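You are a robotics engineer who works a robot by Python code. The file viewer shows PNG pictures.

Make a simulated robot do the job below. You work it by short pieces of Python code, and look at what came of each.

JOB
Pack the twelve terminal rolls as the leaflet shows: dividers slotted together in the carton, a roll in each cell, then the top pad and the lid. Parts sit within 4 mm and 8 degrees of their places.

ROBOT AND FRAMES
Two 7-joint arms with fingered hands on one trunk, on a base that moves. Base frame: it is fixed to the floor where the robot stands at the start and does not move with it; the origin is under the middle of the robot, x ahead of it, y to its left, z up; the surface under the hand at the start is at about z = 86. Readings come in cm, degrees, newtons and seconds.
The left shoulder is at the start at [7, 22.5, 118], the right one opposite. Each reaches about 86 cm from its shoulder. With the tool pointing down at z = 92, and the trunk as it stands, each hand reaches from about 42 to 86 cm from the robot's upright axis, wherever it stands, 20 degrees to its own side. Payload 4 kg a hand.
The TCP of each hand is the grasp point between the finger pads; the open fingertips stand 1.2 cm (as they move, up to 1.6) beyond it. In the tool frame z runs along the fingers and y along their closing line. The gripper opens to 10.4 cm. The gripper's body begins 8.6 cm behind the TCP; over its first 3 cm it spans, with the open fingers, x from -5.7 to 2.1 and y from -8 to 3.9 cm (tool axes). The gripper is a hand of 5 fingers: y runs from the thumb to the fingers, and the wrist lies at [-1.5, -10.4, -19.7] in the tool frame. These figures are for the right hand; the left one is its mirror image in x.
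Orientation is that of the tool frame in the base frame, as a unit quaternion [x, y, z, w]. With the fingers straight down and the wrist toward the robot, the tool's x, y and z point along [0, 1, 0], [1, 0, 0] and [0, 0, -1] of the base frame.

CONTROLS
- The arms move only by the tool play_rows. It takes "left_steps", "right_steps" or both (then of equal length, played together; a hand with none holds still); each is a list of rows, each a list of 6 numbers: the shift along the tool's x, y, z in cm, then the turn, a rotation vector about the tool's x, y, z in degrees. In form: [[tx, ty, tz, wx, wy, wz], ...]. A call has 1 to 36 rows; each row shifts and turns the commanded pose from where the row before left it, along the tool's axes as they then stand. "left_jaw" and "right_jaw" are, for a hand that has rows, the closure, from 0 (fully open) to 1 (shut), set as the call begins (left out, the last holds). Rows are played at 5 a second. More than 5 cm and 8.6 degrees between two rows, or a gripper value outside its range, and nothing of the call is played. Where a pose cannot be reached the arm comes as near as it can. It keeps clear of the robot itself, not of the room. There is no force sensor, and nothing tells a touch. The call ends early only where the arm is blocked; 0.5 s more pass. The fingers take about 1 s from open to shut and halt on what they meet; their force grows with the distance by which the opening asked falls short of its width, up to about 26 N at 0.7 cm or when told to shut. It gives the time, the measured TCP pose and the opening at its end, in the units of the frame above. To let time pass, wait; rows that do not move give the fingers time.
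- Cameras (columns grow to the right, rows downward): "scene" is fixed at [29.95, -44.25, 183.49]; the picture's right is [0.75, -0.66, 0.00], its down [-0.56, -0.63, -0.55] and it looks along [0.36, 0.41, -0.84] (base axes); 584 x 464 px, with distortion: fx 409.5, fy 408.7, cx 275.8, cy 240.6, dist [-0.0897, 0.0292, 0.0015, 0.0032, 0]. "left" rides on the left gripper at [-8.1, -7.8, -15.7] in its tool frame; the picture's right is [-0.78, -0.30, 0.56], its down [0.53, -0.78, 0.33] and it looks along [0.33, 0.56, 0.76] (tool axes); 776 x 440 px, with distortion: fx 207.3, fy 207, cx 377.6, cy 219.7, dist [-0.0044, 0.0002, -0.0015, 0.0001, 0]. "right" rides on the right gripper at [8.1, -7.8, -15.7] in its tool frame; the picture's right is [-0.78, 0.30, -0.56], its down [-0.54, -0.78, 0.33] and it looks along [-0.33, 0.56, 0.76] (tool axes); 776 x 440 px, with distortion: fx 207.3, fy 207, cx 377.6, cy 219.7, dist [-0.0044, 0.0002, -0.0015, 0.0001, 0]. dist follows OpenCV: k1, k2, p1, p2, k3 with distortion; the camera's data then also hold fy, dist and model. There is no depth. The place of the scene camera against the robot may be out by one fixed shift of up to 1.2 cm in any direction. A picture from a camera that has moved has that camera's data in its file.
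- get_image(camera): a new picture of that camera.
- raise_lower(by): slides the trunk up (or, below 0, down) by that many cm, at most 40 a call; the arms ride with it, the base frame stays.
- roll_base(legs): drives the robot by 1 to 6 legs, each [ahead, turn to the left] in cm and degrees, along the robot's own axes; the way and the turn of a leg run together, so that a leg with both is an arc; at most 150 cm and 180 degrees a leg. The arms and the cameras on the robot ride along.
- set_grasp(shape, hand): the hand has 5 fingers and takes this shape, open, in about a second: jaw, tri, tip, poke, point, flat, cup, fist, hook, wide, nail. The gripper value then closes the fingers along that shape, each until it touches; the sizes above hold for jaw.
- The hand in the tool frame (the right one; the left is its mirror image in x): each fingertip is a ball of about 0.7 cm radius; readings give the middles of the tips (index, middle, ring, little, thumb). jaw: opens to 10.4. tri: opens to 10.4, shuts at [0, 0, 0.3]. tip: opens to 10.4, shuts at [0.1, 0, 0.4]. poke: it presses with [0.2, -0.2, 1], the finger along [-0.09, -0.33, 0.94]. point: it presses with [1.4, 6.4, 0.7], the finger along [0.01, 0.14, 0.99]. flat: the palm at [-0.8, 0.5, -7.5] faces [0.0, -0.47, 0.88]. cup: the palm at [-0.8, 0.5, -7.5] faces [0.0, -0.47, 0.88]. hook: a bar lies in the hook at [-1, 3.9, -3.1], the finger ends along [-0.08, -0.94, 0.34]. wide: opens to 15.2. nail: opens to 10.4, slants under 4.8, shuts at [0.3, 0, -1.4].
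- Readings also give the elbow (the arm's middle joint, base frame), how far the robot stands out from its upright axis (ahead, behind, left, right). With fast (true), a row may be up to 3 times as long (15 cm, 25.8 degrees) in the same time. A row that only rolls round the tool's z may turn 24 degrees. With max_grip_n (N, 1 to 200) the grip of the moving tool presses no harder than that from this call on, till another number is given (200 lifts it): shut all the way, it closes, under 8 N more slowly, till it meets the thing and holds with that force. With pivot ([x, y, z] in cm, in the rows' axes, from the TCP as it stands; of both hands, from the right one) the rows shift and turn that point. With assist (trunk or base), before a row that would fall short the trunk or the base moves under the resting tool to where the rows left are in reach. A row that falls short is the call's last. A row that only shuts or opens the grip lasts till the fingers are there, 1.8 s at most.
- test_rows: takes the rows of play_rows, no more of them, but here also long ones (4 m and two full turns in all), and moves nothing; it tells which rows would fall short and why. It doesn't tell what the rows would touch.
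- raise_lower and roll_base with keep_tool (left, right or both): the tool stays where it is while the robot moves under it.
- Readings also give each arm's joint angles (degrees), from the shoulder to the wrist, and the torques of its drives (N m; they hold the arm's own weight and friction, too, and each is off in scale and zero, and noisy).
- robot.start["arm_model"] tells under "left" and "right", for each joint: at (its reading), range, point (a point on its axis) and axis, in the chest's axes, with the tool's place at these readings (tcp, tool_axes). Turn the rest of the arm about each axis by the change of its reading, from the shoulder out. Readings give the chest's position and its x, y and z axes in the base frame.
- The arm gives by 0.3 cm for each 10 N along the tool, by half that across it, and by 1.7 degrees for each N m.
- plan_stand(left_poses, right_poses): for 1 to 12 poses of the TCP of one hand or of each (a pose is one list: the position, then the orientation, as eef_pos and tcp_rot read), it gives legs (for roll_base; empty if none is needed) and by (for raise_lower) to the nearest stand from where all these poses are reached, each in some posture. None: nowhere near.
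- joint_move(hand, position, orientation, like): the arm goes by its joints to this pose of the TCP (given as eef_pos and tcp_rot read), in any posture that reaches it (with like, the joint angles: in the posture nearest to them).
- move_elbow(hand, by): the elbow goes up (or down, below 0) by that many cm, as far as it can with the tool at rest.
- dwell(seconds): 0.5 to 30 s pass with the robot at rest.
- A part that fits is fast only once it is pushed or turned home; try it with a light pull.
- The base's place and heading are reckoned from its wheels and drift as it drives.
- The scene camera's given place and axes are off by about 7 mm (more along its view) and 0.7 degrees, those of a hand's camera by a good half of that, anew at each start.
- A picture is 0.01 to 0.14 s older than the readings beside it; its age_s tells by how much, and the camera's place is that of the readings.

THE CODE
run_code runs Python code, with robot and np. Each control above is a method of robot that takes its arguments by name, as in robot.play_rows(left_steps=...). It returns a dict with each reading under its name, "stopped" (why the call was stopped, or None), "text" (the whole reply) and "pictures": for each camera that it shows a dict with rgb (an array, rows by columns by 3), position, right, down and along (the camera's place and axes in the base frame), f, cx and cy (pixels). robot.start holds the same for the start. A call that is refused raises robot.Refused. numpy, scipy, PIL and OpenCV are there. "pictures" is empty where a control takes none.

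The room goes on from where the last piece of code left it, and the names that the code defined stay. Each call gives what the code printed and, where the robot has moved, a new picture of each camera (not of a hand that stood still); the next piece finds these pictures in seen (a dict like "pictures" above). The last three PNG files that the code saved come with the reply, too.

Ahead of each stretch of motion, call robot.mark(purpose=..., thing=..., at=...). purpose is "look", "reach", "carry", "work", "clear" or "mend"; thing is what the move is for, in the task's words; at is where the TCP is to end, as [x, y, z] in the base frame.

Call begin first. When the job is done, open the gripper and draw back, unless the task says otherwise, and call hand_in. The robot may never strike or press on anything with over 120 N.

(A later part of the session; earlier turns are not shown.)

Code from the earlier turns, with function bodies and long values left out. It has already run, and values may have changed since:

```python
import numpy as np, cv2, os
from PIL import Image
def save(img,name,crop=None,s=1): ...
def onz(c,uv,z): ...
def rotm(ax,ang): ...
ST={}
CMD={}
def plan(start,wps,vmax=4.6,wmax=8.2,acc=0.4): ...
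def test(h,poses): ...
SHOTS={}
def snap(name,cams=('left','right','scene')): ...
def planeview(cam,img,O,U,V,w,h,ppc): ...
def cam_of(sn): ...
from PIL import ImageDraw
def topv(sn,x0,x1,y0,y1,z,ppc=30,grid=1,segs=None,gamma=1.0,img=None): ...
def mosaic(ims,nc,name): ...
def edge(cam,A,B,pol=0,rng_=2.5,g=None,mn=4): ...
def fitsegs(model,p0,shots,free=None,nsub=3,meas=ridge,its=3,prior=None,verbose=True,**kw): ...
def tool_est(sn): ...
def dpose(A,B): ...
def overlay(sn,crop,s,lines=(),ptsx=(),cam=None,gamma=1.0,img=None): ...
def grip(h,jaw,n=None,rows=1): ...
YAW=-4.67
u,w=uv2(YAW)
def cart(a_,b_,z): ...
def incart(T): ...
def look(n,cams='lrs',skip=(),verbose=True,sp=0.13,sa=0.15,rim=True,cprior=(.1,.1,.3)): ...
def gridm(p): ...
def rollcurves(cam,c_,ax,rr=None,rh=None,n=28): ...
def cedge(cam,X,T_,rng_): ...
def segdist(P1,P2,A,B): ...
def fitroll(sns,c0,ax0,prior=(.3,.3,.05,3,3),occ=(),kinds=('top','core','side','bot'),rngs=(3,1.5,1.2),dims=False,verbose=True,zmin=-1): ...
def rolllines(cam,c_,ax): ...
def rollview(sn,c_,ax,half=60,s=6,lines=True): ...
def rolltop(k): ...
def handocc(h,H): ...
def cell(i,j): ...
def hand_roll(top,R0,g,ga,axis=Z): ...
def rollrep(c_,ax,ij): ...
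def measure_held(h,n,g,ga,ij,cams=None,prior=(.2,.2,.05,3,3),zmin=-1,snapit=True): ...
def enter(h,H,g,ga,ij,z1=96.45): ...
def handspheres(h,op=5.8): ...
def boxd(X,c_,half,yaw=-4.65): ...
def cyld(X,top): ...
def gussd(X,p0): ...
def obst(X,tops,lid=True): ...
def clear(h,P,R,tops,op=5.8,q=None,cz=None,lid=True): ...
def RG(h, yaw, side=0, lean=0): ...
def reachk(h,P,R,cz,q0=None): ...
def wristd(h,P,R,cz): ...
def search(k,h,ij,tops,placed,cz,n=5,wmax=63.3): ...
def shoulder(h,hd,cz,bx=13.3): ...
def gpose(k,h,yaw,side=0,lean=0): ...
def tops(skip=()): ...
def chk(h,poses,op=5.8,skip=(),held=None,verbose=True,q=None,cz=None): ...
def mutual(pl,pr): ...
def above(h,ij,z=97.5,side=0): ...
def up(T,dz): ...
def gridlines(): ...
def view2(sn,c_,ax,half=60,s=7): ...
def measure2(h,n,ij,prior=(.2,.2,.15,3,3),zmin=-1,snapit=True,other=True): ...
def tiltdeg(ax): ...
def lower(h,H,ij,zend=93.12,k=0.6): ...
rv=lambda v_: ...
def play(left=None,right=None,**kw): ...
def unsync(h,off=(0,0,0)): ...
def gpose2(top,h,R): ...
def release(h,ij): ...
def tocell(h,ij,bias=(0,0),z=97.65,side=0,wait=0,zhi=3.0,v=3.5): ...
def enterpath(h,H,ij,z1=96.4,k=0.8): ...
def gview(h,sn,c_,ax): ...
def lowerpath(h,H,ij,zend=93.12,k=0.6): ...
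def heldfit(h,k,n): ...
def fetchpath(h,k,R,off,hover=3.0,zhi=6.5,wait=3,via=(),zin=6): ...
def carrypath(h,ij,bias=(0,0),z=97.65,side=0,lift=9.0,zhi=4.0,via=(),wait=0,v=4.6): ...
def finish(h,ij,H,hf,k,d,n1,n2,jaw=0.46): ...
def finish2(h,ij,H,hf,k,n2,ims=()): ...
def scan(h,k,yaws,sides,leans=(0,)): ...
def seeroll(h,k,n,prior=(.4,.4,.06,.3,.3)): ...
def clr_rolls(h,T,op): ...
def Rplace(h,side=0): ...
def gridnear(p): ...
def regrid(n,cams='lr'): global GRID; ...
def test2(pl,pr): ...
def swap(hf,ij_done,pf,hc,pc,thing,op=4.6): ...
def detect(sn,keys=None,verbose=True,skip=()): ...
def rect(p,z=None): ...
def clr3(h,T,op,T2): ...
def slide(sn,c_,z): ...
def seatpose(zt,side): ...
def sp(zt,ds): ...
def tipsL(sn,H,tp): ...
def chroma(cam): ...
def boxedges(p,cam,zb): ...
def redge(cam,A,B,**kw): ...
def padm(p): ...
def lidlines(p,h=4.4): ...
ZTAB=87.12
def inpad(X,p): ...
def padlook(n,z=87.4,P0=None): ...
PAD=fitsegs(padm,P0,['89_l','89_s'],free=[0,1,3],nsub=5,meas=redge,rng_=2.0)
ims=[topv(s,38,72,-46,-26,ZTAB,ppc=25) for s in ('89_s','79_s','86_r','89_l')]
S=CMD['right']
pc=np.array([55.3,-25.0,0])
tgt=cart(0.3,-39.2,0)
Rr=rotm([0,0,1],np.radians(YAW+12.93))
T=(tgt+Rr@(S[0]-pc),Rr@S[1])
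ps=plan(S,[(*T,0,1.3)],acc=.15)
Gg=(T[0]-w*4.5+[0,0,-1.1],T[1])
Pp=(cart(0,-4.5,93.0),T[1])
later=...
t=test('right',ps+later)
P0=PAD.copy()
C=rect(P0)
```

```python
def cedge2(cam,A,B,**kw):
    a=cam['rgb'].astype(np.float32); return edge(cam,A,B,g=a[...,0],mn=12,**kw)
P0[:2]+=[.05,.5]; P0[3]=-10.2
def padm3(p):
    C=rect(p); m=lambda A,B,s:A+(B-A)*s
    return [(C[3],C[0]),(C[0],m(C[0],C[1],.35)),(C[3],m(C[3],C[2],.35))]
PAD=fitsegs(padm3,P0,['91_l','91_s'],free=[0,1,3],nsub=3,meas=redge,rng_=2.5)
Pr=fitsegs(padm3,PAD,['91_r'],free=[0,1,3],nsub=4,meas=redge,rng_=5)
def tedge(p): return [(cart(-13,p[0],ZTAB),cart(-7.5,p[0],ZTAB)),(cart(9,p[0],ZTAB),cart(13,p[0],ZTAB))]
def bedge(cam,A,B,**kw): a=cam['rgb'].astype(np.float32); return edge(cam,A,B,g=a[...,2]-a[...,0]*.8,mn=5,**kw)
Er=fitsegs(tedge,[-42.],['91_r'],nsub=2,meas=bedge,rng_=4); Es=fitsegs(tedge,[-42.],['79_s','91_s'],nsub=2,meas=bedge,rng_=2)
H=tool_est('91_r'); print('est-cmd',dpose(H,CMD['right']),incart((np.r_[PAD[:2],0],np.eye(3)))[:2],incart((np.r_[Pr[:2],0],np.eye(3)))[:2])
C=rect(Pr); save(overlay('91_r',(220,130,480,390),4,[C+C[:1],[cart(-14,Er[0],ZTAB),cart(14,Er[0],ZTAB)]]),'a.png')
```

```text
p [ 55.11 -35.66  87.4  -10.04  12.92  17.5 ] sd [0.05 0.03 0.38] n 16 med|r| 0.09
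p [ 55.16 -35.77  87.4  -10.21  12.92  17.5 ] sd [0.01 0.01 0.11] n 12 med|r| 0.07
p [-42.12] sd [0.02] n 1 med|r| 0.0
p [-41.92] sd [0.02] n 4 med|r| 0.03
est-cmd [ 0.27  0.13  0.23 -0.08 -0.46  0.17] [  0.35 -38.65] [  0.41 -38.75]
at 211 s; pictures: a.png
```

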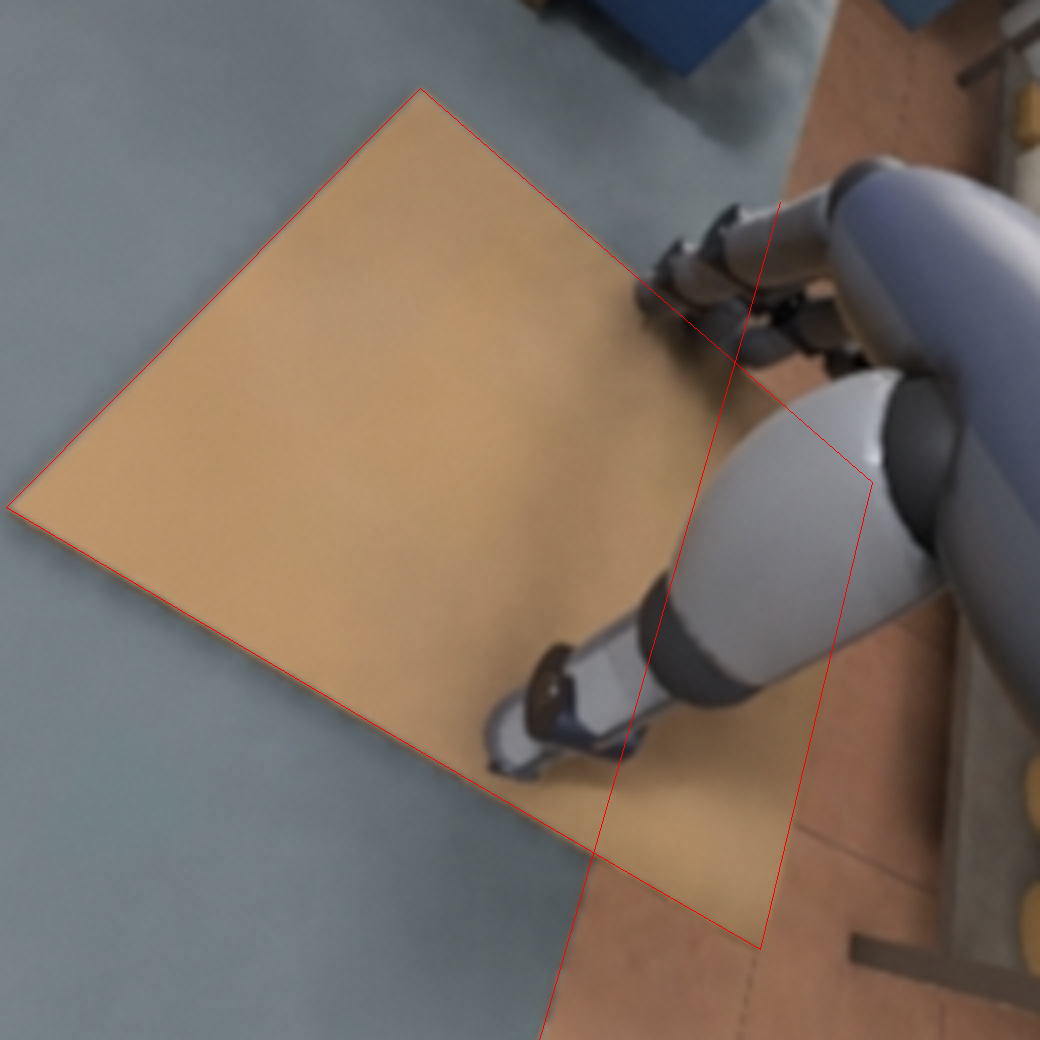

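```python
robot.mark(purpose='reach',thing='top pad',at=[54.3,-40.7,86.9])
Rp=RG('right',-10.15); pcv=np.array([55.13,-35.72,0])
OFFP=np.array([.22,.3,0.])       # seen minus commanded with the hand free, plus camera bias along the closing line
Gg=(pcv-5.05*Rp[:,0]-0.17*Rp[:,1]-OFFP+[0,0,86.85],Rp); print(Gg[0])
S=CMD['right']; ps=plan(S,[(*up(S,0.9),0.4,0.5),(*up(Gg,2.0),0.3,1.6),(*up(Gg,1.15),0,0.6)])
play(right=ps,right_jaw=0.085)
def padlook2(n,P0):
    snap(n); look(n); tp=np.array(ST['right_fingertips']); H=tool_est(n+'_r'); print('est-cmd',dpose(H,CMD['right']),tp.tolist())
    Pw=fitsegs(padm3,P0,[n+'_l',n+'_s'],free=[0,1,3],nsub=3,meas=redge,rng_=2.5)
    Pr=fitsegs(padm3,Pw,[n+'_r'],free=[0,1,3],nsub=4,meas=redge,rng_=5); C=rect(Pr); print(inpad(H[0]+tp@H[1].T,Pr))
    L=tipsL(n+'_r',H,tp)+[C+C[:1]]
    mosaic([overlay(n+'_l',(430,50,530,150),8),overlay(n+'_r',(150,110,460,400),3,L),overlay(n+'_r',(340,150,460,270),7,L,gamma=.8),overlay(n+'_r',(300,270,420,390),7,L,gamma=.8)],2,'a.png')
    return H,Pr,Pw
H,Pr,Pw=padlook2('92',PAD)
```

```text
[ 53.85 -40.96  86.85]
right t 212.5 P [ 54.08 -40.79  88.05] dP [0.23 0.17 0.05] dR [ 0.07 -0.09  0.01] w 13.85 q [45.8, 96.7, -69.1, 129.3, -137.1, 47.4, -114.7] cz 117.28
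 look 92 carton [57.96  2.88 -4.75] {'92_l': (12, 0.8, 11, 0.11), '92_r': (0, 0, 0, 0), '92_s': (12, 0.38, 15, 0.2)}
est-cmd [0.19 0.23 0.22 0.04 0.12 0.08] [[0.63, 7.51, -0.79], [-1.07, 7.68, -0.67], [-2.74, 7.66, -1.15], [-4.37, 7.36, -3.18], [0.01, -7.73, -0.87]]
p [ 54.69 -35.69  87.4  -10.12  12.92  17.5 ] sd [0.06 0.05 0.58] n 16 med|r| 0.12
p [ 54.72 -35.69  87.4  -10.08  12.92  17.5 ] sd [0.01 0.01 0.09] n 12 med|r| 0.04
[[ 7.73 -4.44  1.87]
 [ 7.9  -6.14  1.75]
 [ 7.88 -7.81  2.23]
 [ 7.58 -9.45  4.26]
 [-7.51 -5.07  1.99]]
at 212 s; pictures: scene, right, a.png
```

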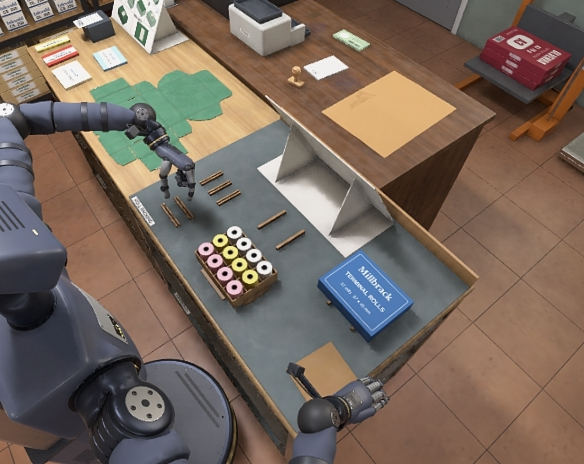

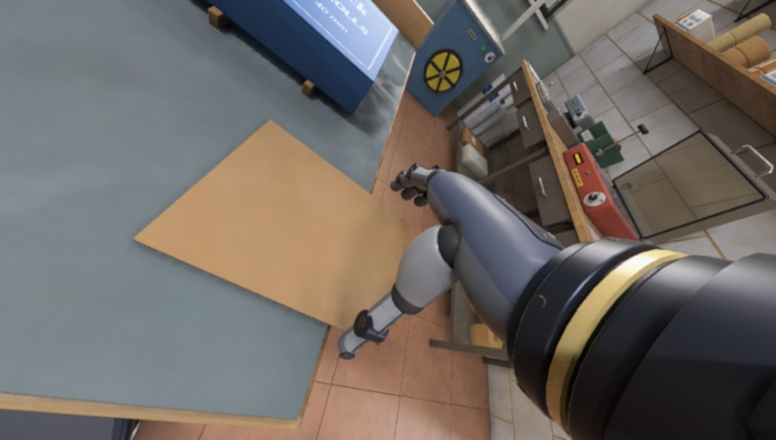

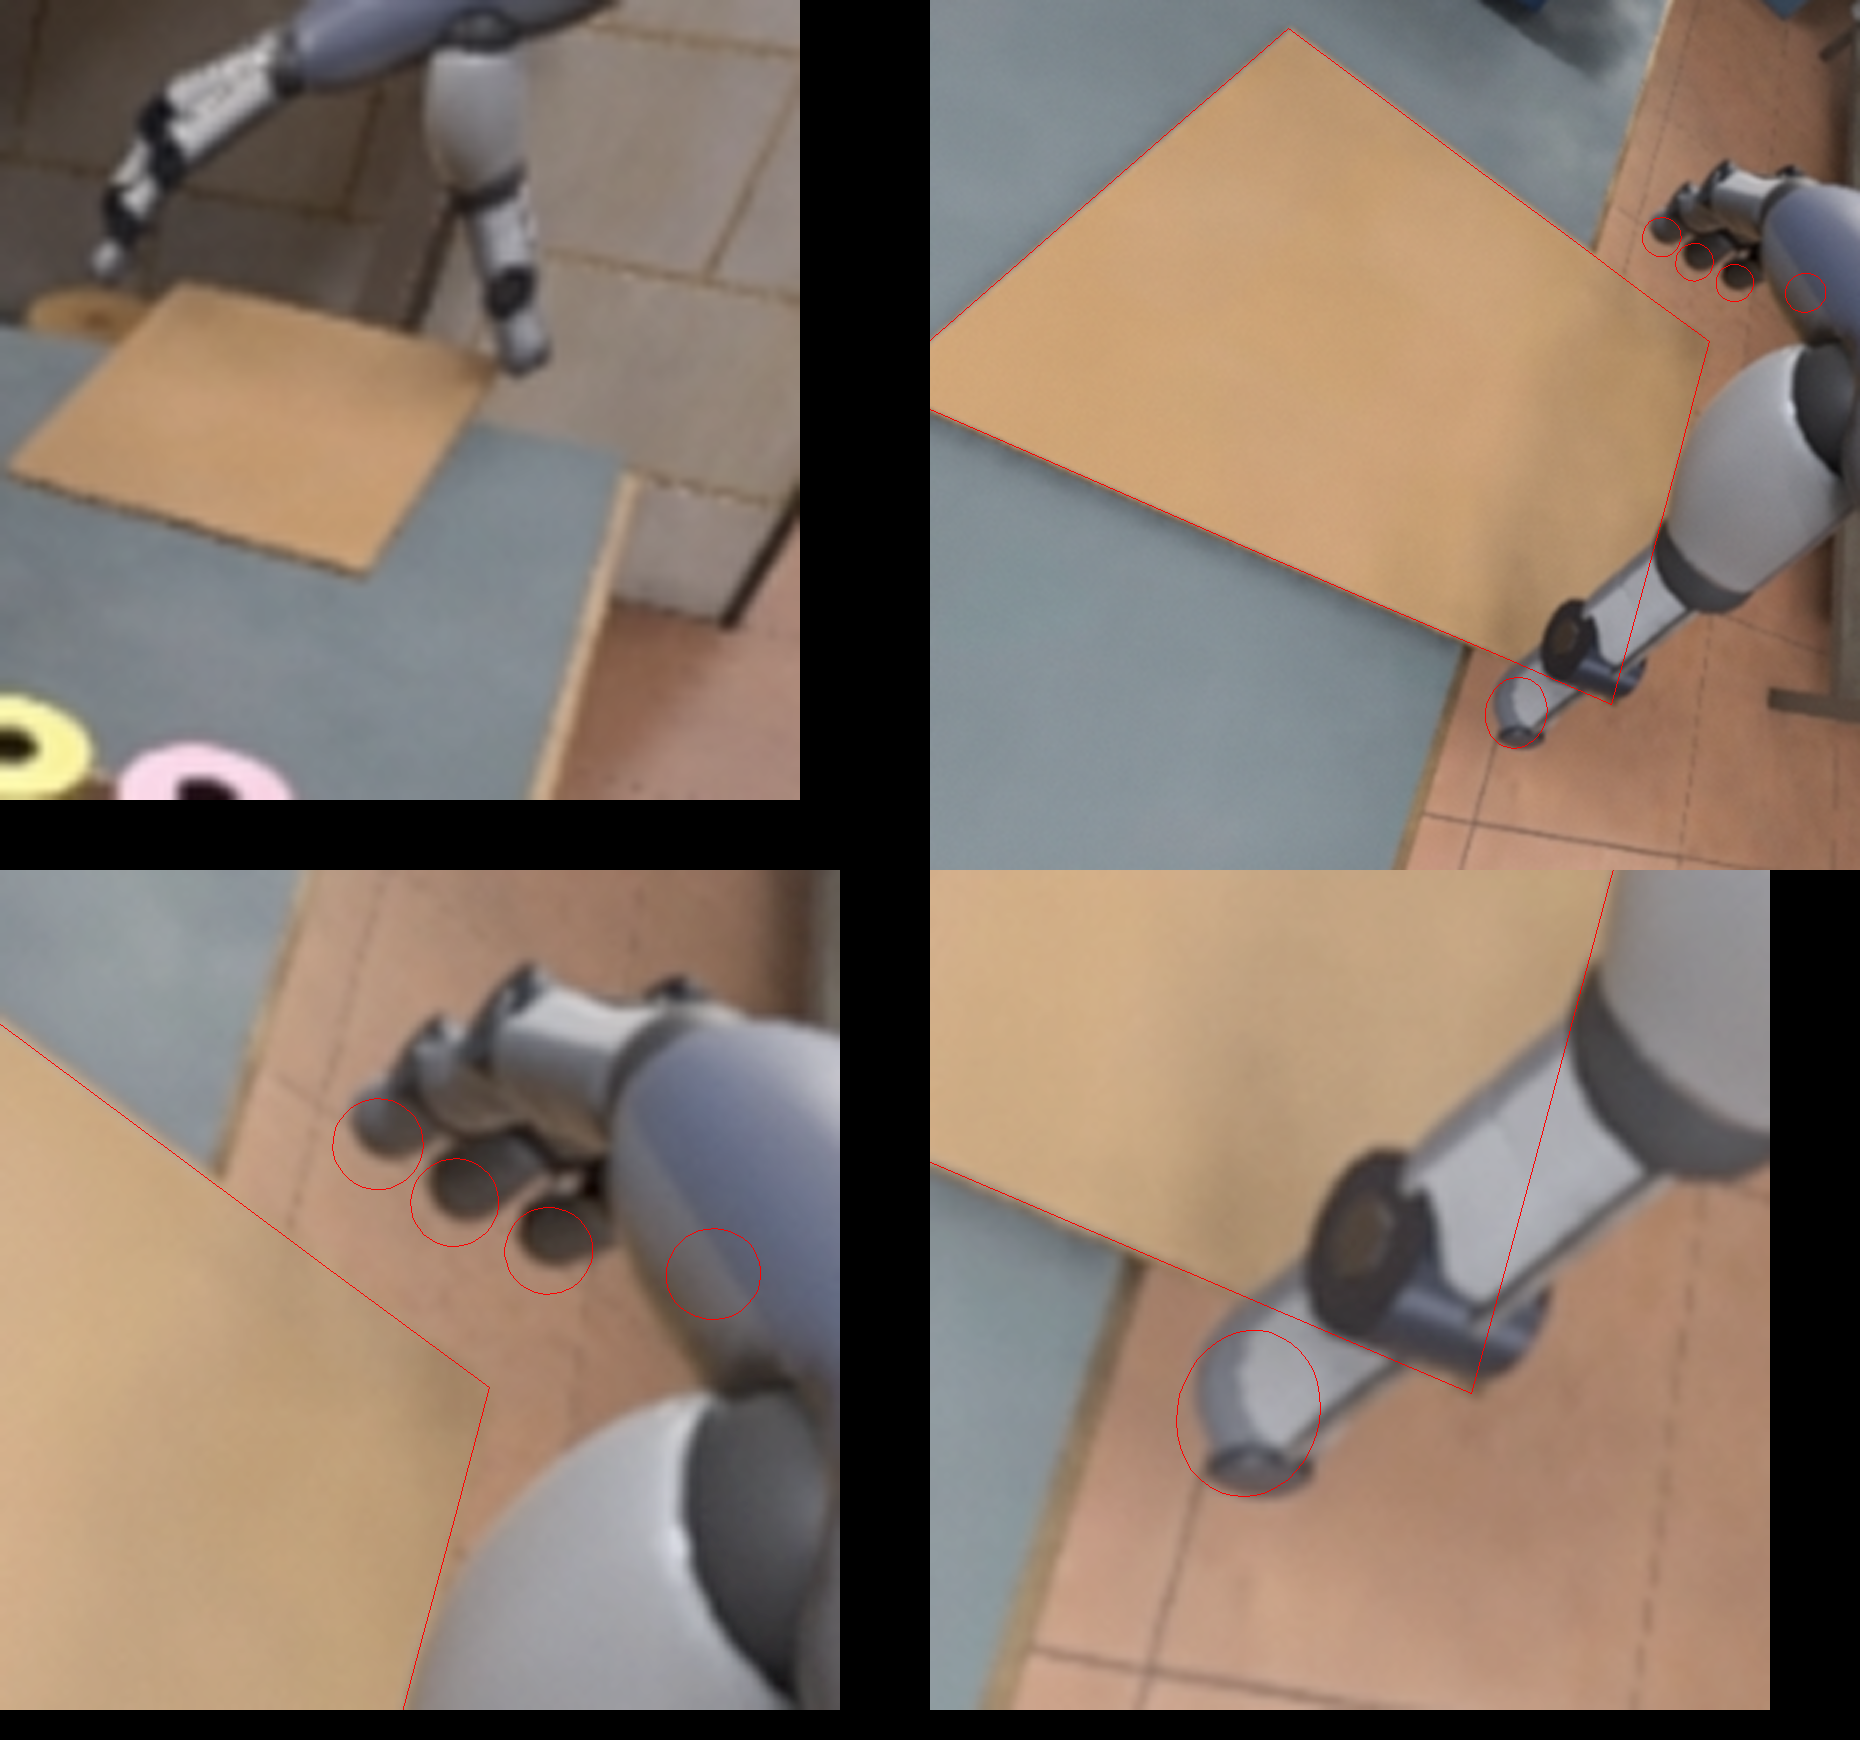

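```python
PAD=Pw.copy(); PAD[:2]=(Pw[:2]+Pr[:2])/2; PAD[3]=Pr[3]
S=CMD['right']; T=(S[0]-0.33*S[1][:,1]-0.05*S[1][:,0]+[0,0,-1.2],RG('right',-10.1,3))
play(right=plan(S,[(T[0]+[0,0,.9],T[1],0.1,0.4),(*T,0,0.4)]))
grip('right',0.27,8)
H,Pr,Pw=padlook2('93',PAD)
```

```text
right t 214.3 P [ 53.79 -40.65  86.76] dP [ 0.27  0.3  -0.04] dR [-0.06  0.11  0.04] w 13.85 q [44.6, 97.4, -71.1, 128.0, -138.1, 42.0, -113.1] cz 117.28
right t 215.6 P [ 53.8  -40.66  86.74] dP [ 0.28  0.29 -0.06] dR [-0.06  0.11  0.04] w 11.85 q [44.6, 97.4, -71.1, 128.0, -138.2, 42.0, -113.0] cz 117.28
  tips [0.52, 5.78, 0.09] [-1.06, 6.24, 0.09] [0.08, -6.29, -0.06]
 look 93 carton [57.95  2.89 -4.76] {'93_l': (12, 0.75, 11, 0.09), '93_r': (0, 0, 0, 0), '93_s': (12, 0.38, 14, 0.15)}
est-cmd [ 0.21  0.23  0.14 -0.1   0.16  0.08] [[0.52, 5.78, 0.09], [-1.06, 6.24, 0.09], [-2.75, 6.25, -0.04], [-4.32, 5.84, -2.03], [0.08, -6.29, -0.06]]
p [ 55.03 -36.14  87.4   -0.65  12.92  17.5 ] sd [ 5.34 29.5   2.24] n 2 med|r| 0.0
numpy/_core/fromnumeric.py:3860: RuntimeWarning: Mean of empty slice.
  return _methods._mean(a, axis=axis, dtype=dtype,
numpy/_core/_methods.py:144: RuntimeWarning: invalid value encountered in scalar divide
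  ret = ret.dtype.type(ret / rcount)
p [ 55.03 -36.14  87.4   -0.65  12.92  17.5 ] sd [30. 30. 30.] n 0 med|r| nan
[[ 4.54 -5.02 -0.26]
 [ 4.74 -6.65 -0.34]
 [ 4.47 -8.33 -0.3 ]
 [ 3.8  -9.9   1.61]
 [-7.44 -3.5  -0.11]]
at 216 s; pictures: scene, right, a.png
```

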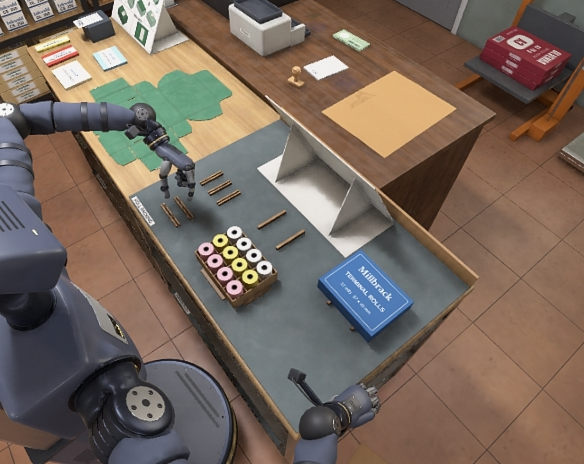

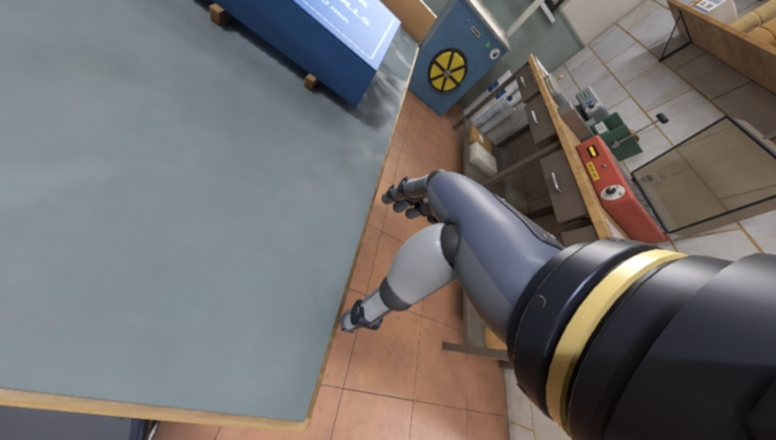

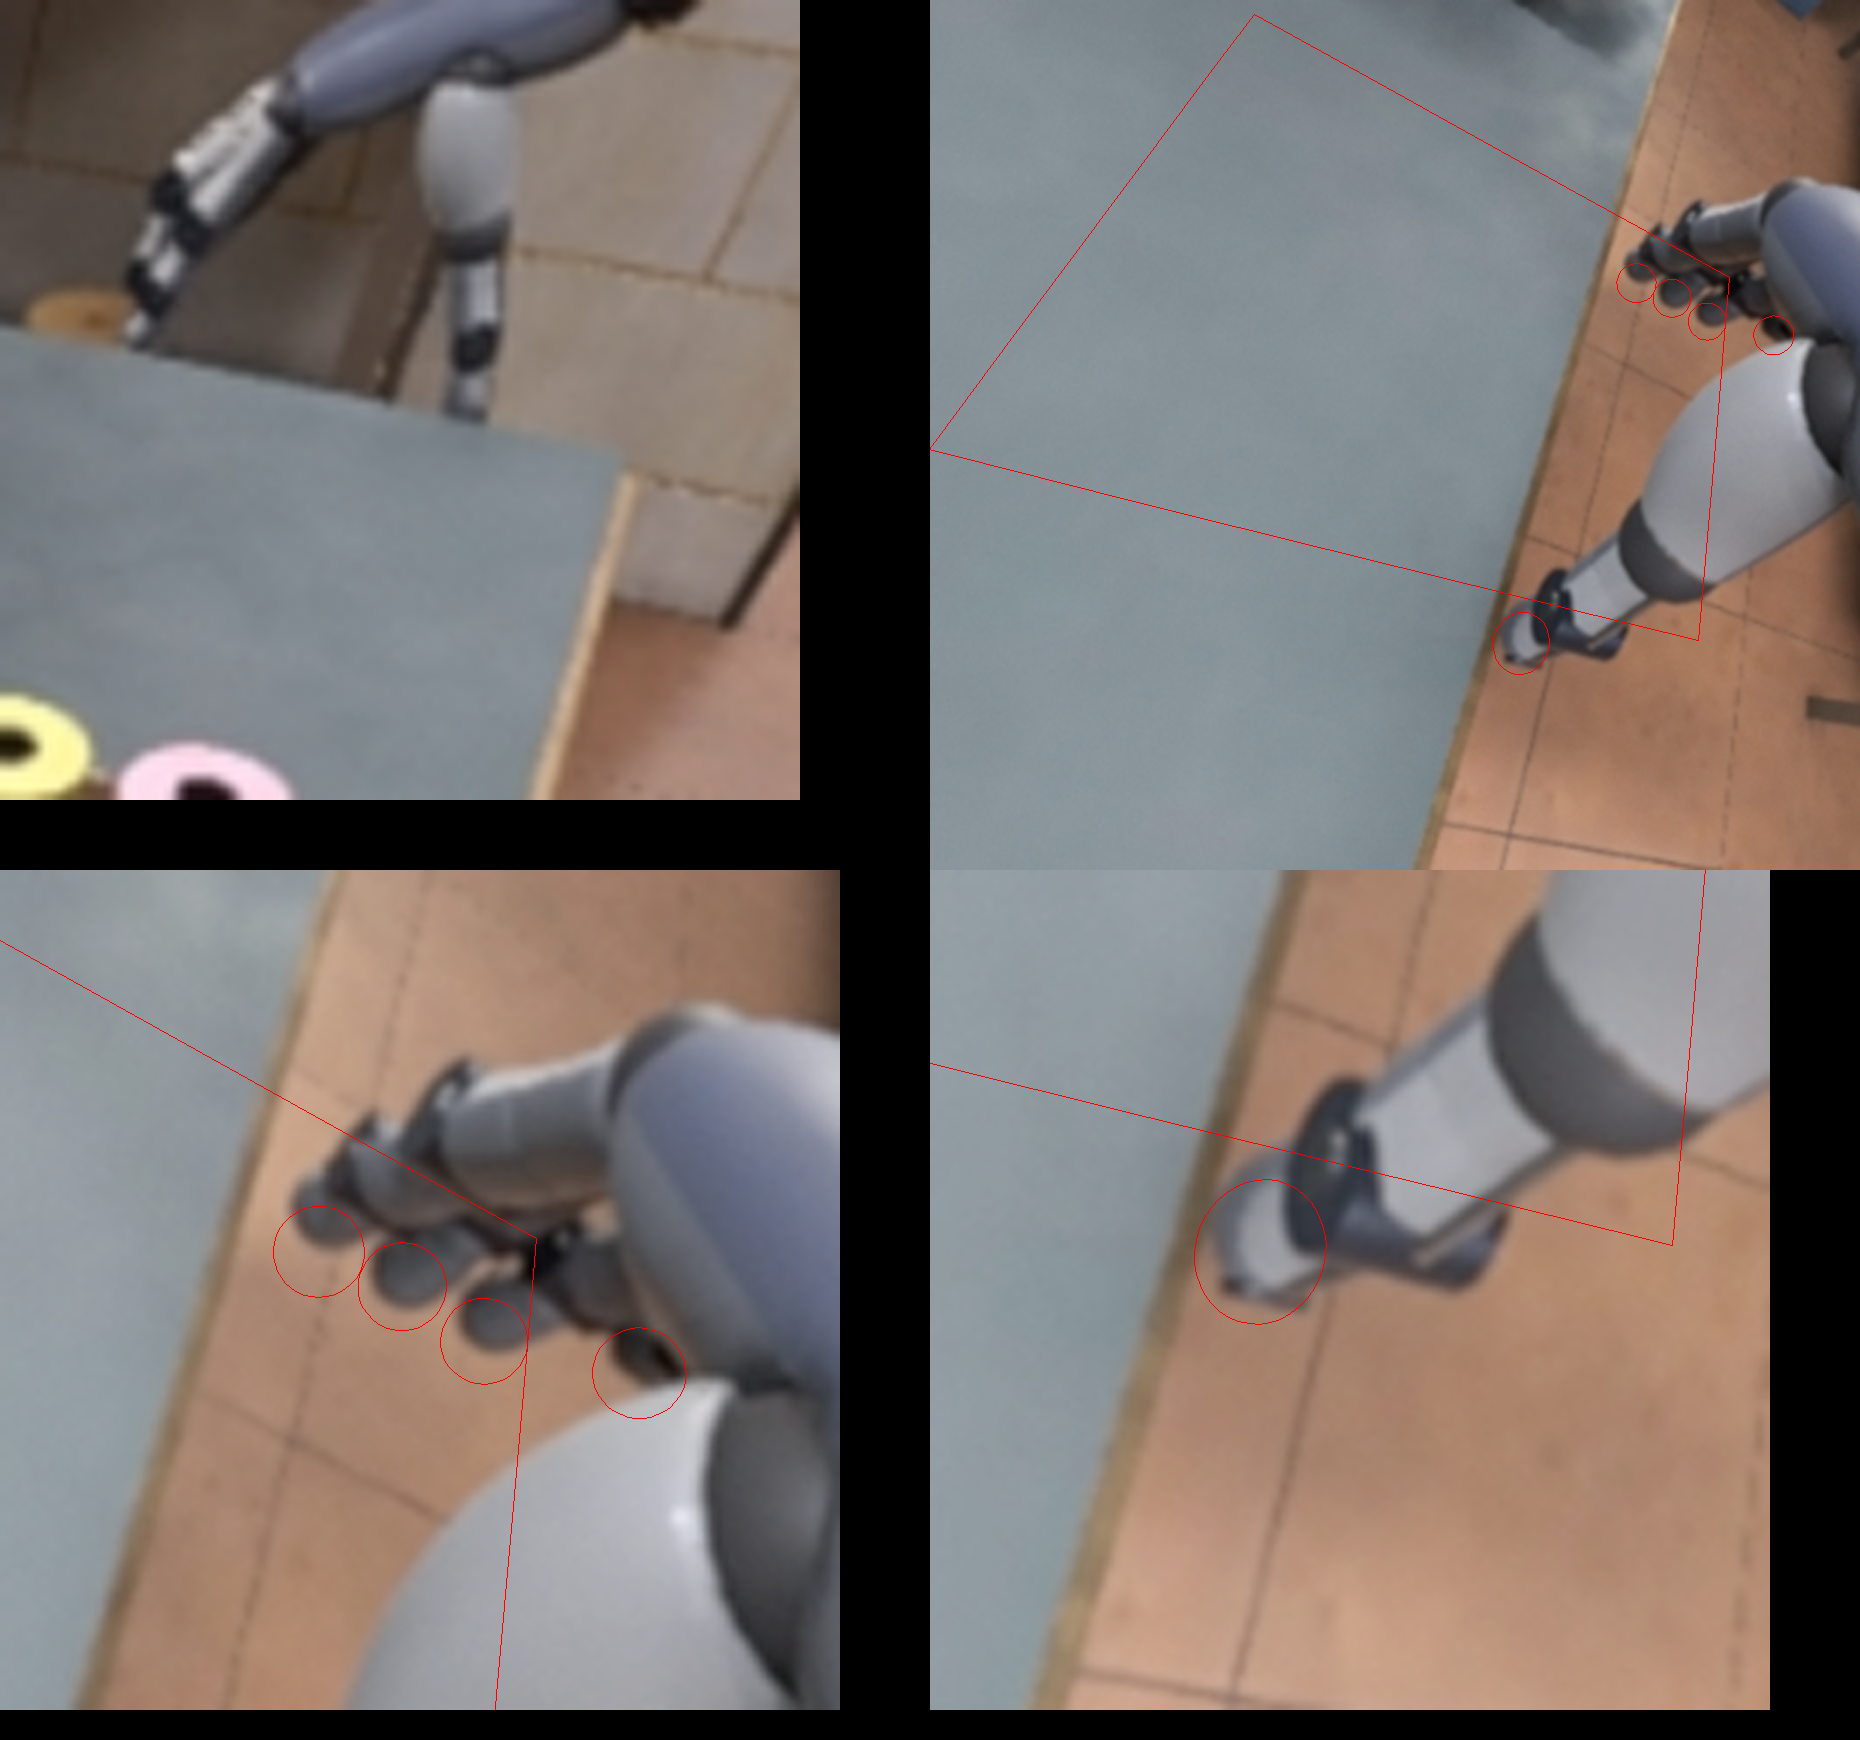

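```python
snap('94'); 
save(SHOTS['94_s']['rgb'],'a.png',s=3); save(SHOTS['94_r']['rgb'],'b.png',s=2); save(SHOTS['94_l']['rgb'],'c.png',s=2)
print(ST['right_fingertips'])
```

```text
[[0.52, 5.78, 0.09], [-1.06, 6.24, 0.09], [-2.75, 6.25, -0.04], [-4.32, 5.84, -2.03], [0.08, -6.29, -0.06]]
at 216 s; pictures: a.png, b.png, c.png
```

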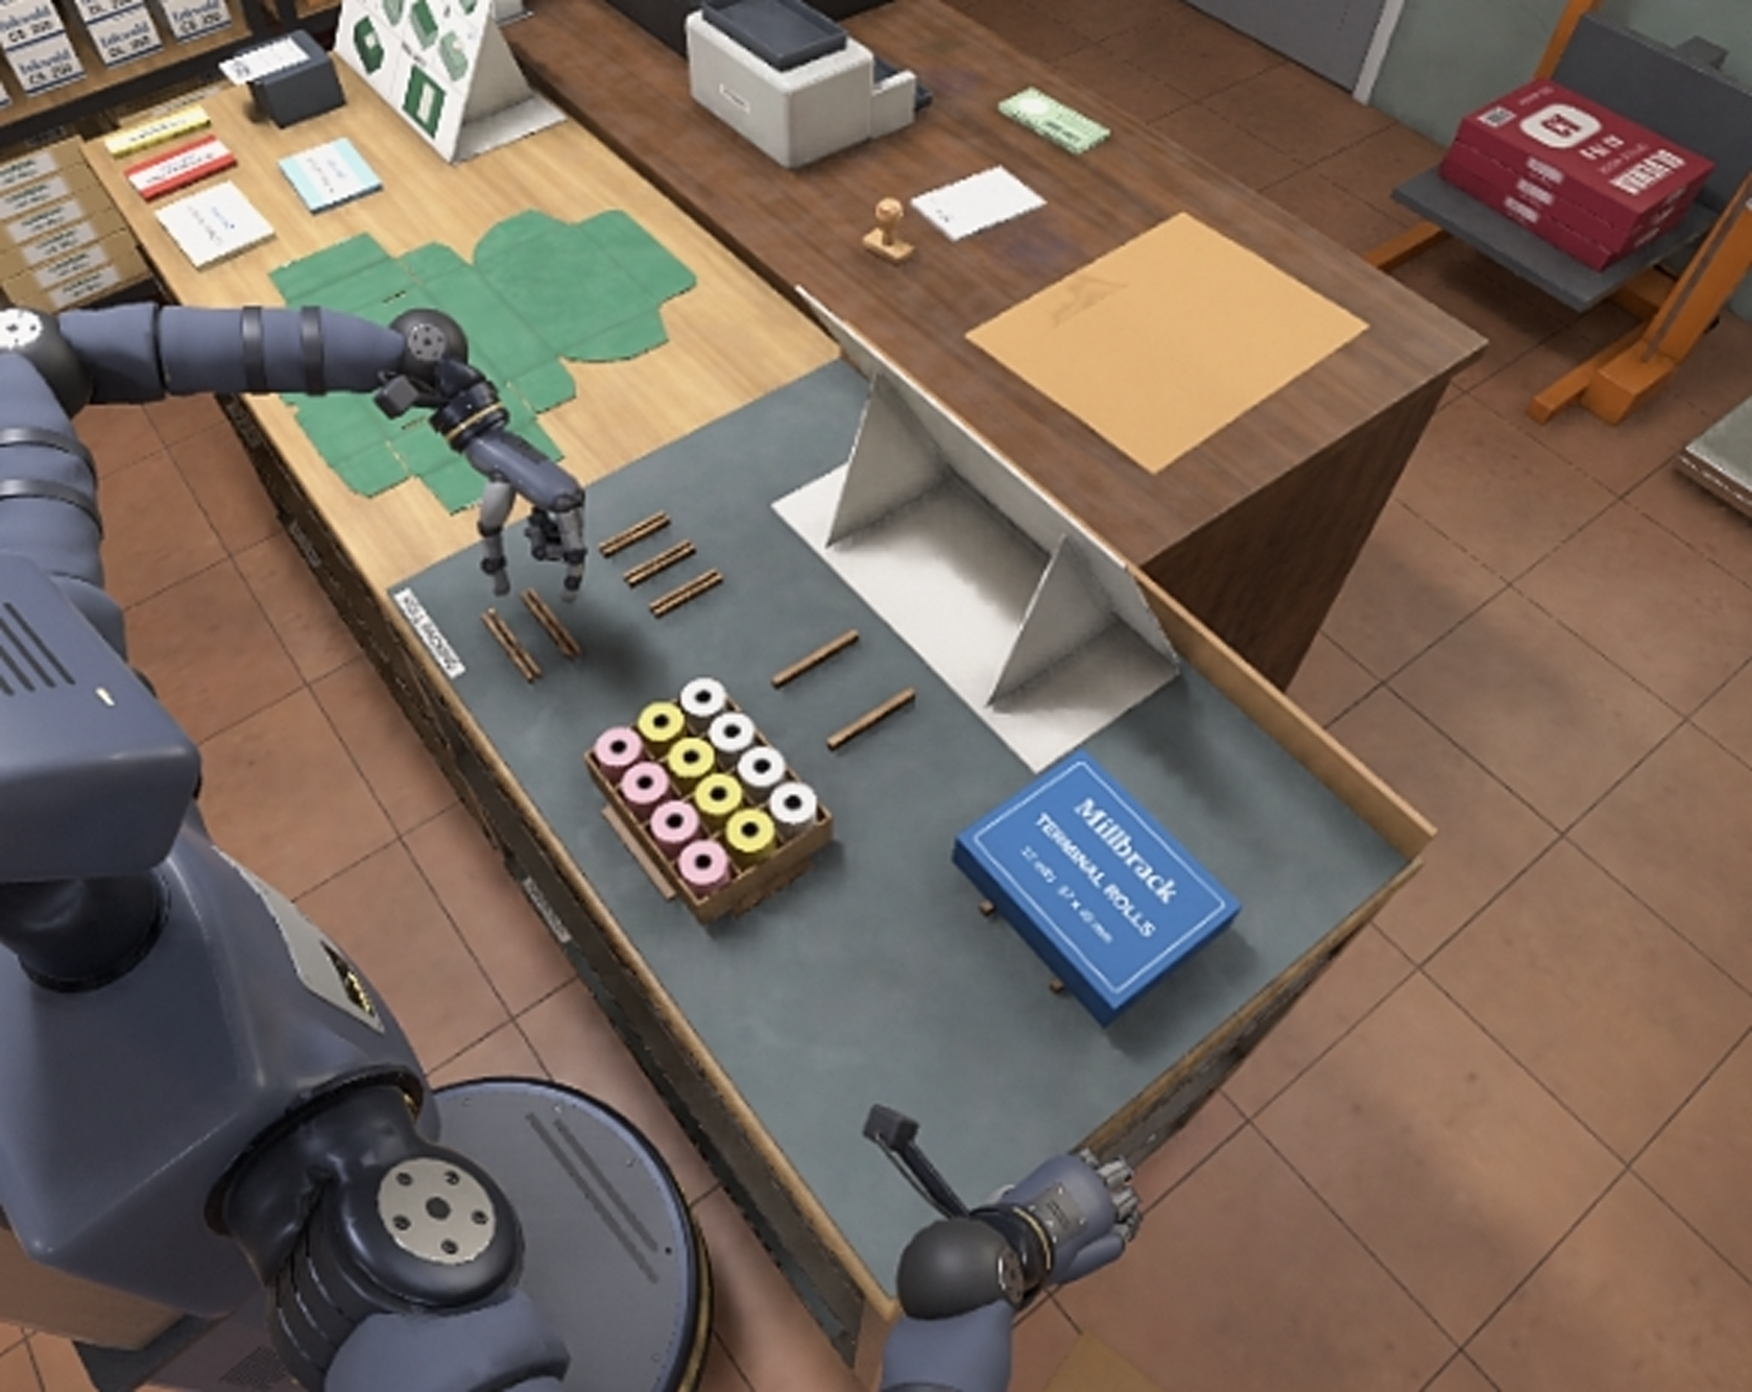

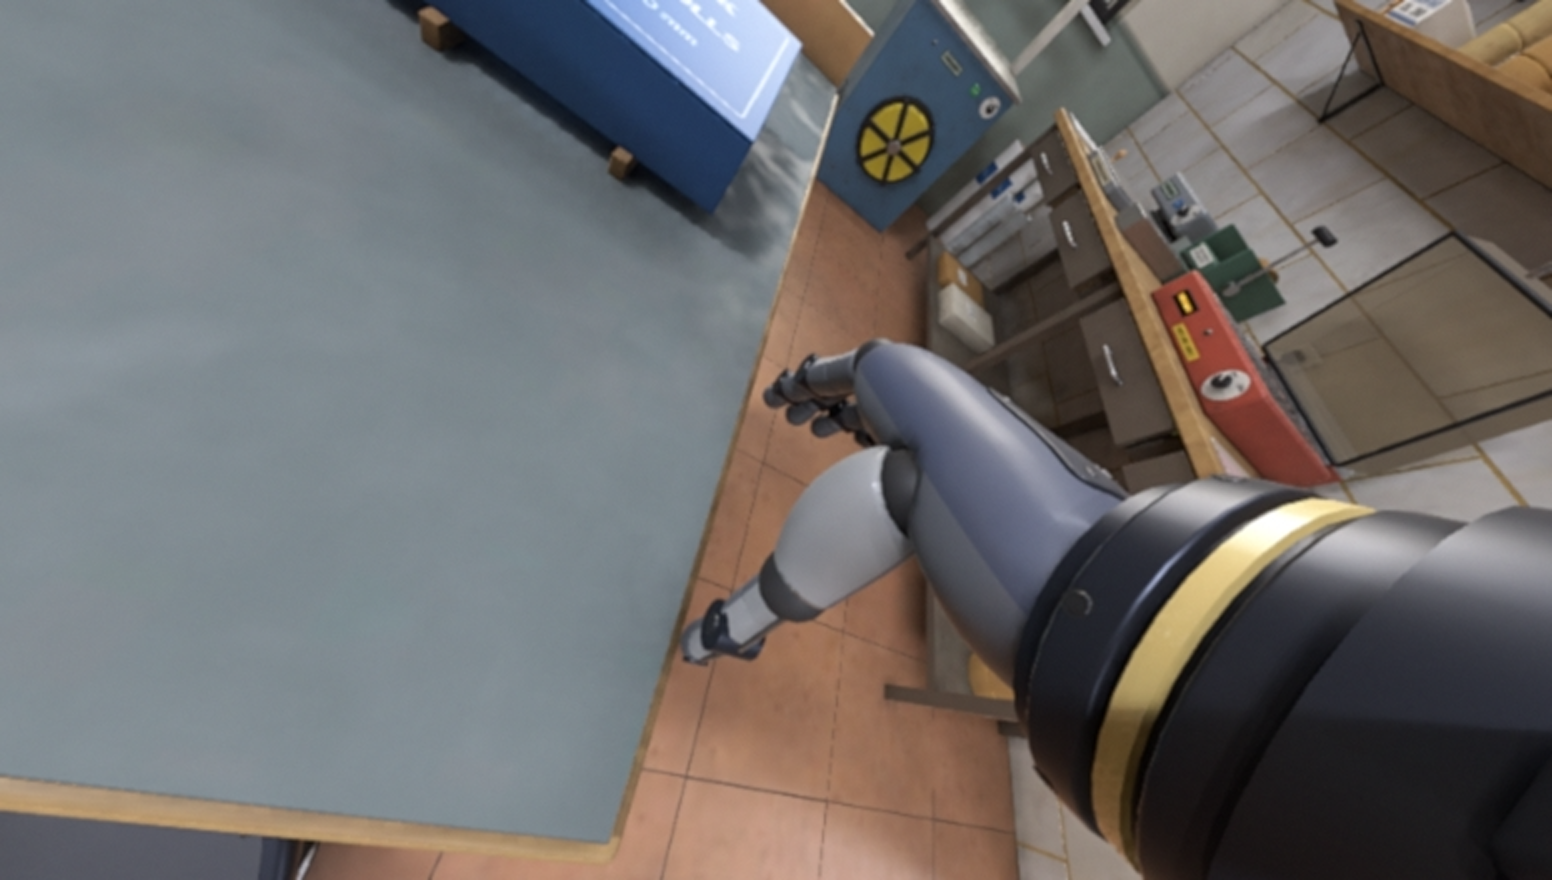

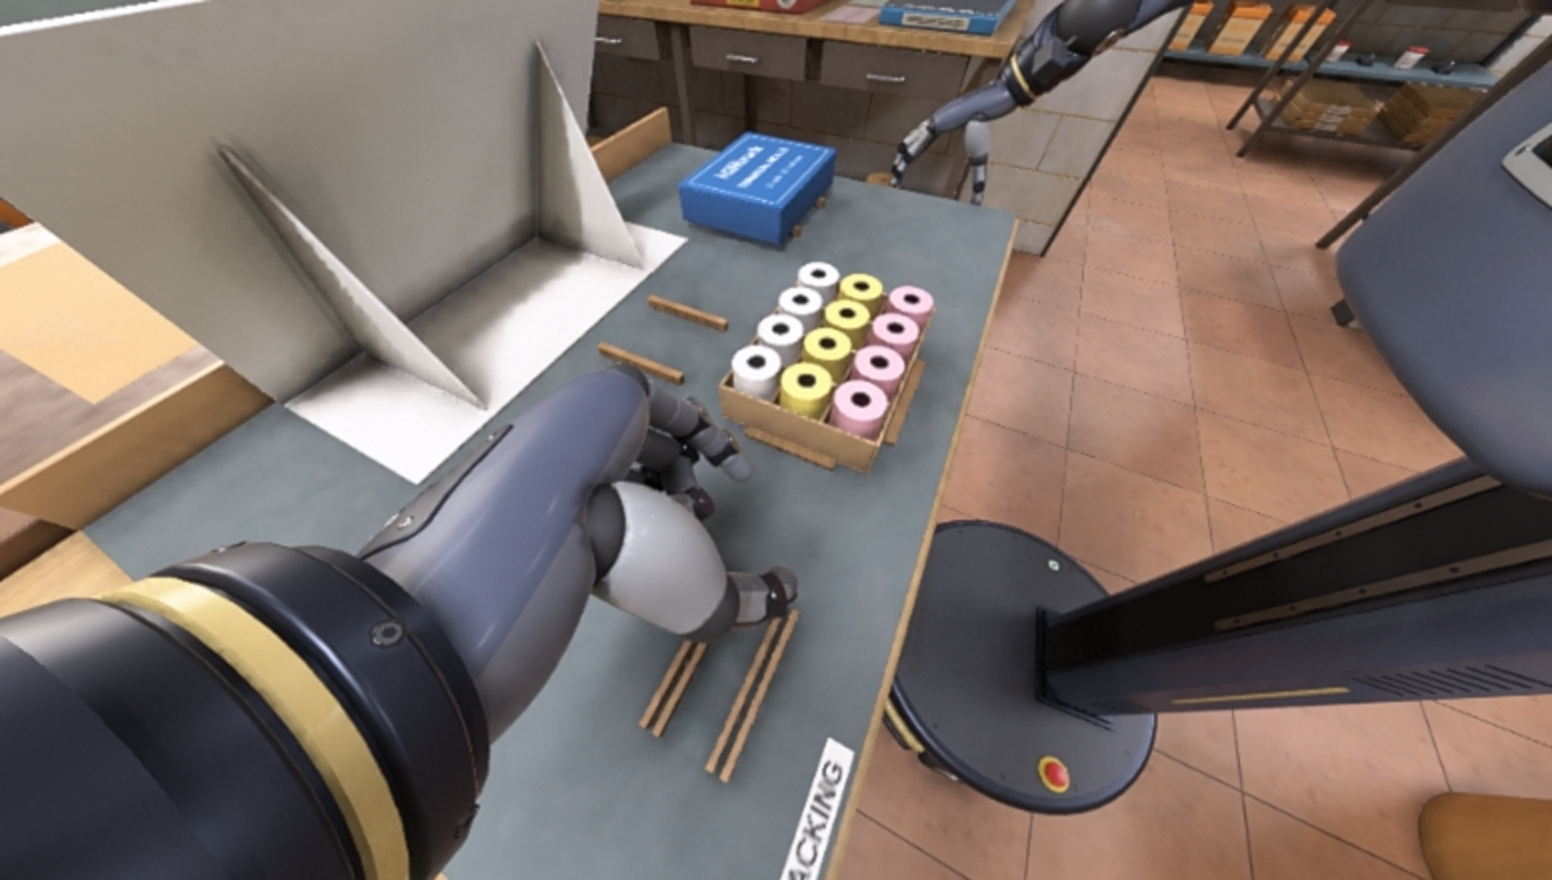

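```python
cam=cam_of('94_s')
a=cam['rgb'][420:464,320:410].astype(float); b=SHOTS['92_s']['rgb'][420:464,320:410].astype(float); c=SHOTS['93_s']['rgb'][420:464,320:410].astype(float)
f=lambda im:cv2.resize(np.clip((im/255)**.8*300,0,255).astype(np.uint8),None,fx=10,fy=10,interpolation=cv2.INTER_CUBIC)
mosaic([f(b),f(c),f(a),topv('94_s',30,80,-90,-45,0.3,ppc=9,grid=5)],2,'a.png')
for uv in ((360,445),(346,462),(380,462)): print(uv,onz(cam,uv,0.3))
print(robot.start['text'][:3000])
```

```text
(360, 445) [[ 69.04 -52.64   0.3 ]]
(346, 462) [[ 60.13 -53.19   0.3 ]]
(380, 462) [[ 70.3  -62.43   0.3 ]]
t: 0.0
left_eef_pos: [53.87, 28.68, 118.16]
left_tcp_rot: [0.707, 0.707, 0.0, 0.0]
left_gripper_width: 10.38
left_shape: jaw
left_fingertips: [[-0.62, 5.77, 0.31], [1.07, 5.96, 0.38], [2.82, 6.0, 0.0], [4.25, 5.65, -1.88], [-0.01, -5.95, 0.2]]
left_joint angles: [75.3, 43.7, -28.1, 104.6, 58.3, -115.2, 33.9]
left_joint torques: [13.16, 2.15, 4.37, 1.14, -0.43, 0.78, 0.02]
left_elbow: [31.35, 44.4, 113.52]
right_eef_pos: [56.42, -25.97, 120.03]
right_tcp_rot: [0.707, 0.707, 0.0, 0.0]
right_gripper_width: 10.34
right_shape: jaw
right_fingertips: [[0.64, 5.82, 0.34], [-1.06, 5.92, 0.43], [-2.79, 5.96, -0.04], [-4.2, 5.77, -1.9], [0.01, -5.92, 0.22]]
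right_joint angles: [93.4, 48.5, -54.1, 98.3, -110.3, 101.8, -139.3]
right_joint torques: [15.88, -1.8, 5.73, -0.42, -0.53, -0.67, -0.04]
right_elbow: [29.81, -45.93, 120.38]
trunk travel left (down, up): [-67.5, 26.5]
robot x, y, heading: [0.09, -0.06, -0.0]
stands out: [64.1, 27.0, 52.7, 54.1]
chest position: [0.02, 0.02, 118.02]
chest axes: [[1.0, 0.0, -0.0002], [0.0, 1.0, 0.0], [0.0002, 0.0, 1.0]]
at 216 s; pictures: a.png
```

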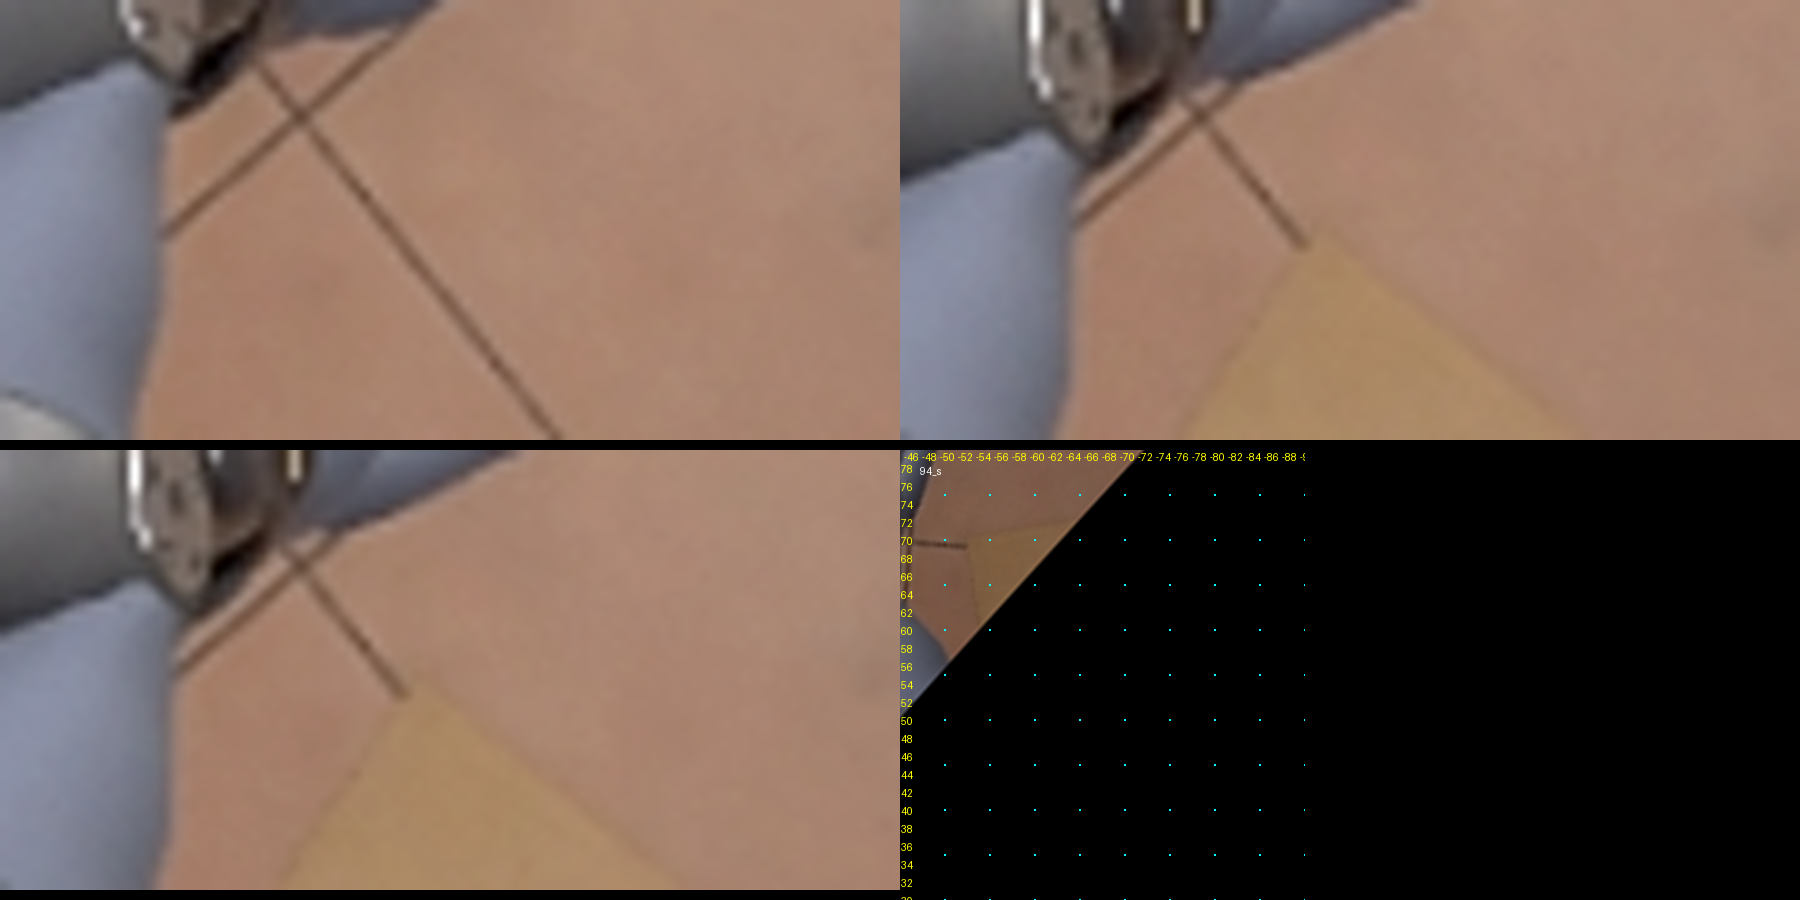

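```python
def floorv(sn,x0=-80,x1=160,y0=-200,y1=60,ppc=3.2):
    cam=cam_of(sn); im=planeview(cam,cam['rgb'],np.array([x1,y1,0.]),np.array([0,-1.,0]),np.array([-1.,0,0]),y1-y0,x1-x0,ppc)
    I=Image.fromarray(im); d=ImageDraw.Draw(I); P=lambda x,y:((y1-y)*ppc,(x1-x)*ppc)
    for x in range(x0,x1+1,20):
        d.text((1,P(x,0)[1]-5),str(x),fill=(255,255,0))
        for y in range(y0,y1+1,20): a,b=P(x,y); d.ellipse([a-1,b-1,a+1,b+1],fill=(0,255,255))
    for y in range(y0,y1+1,20): d.text((P(0,y)[0]-8,1),str(y),fill=(255,255,0))
    T=[cart(-12.3,-42,0),cart(48,-42,0),cart(48,40,0),cart(-12.3,40,0)]; d.line([P(*p[:2]) for p in T+T[:1]],fill=(255,0,0))
    a,b=P(13.1,0); d.ellipse([a-27*ppc,b-27*ppc,a+27*ppc,b+27*ppc],outline=(255,0,0)); d.text((40,20),sn,fill=(255,255,255))
    return np.array(I)
mosaic([floorv(s) for s in ('94_l','94_r','82_l','65_l')],2,'a.png')
mosaic([floorv(s) for s in ('69_r','54_l','60_r','94_s')],2,'b.png')
```

```text
at 216 s; pictures: a.png, b.png
```

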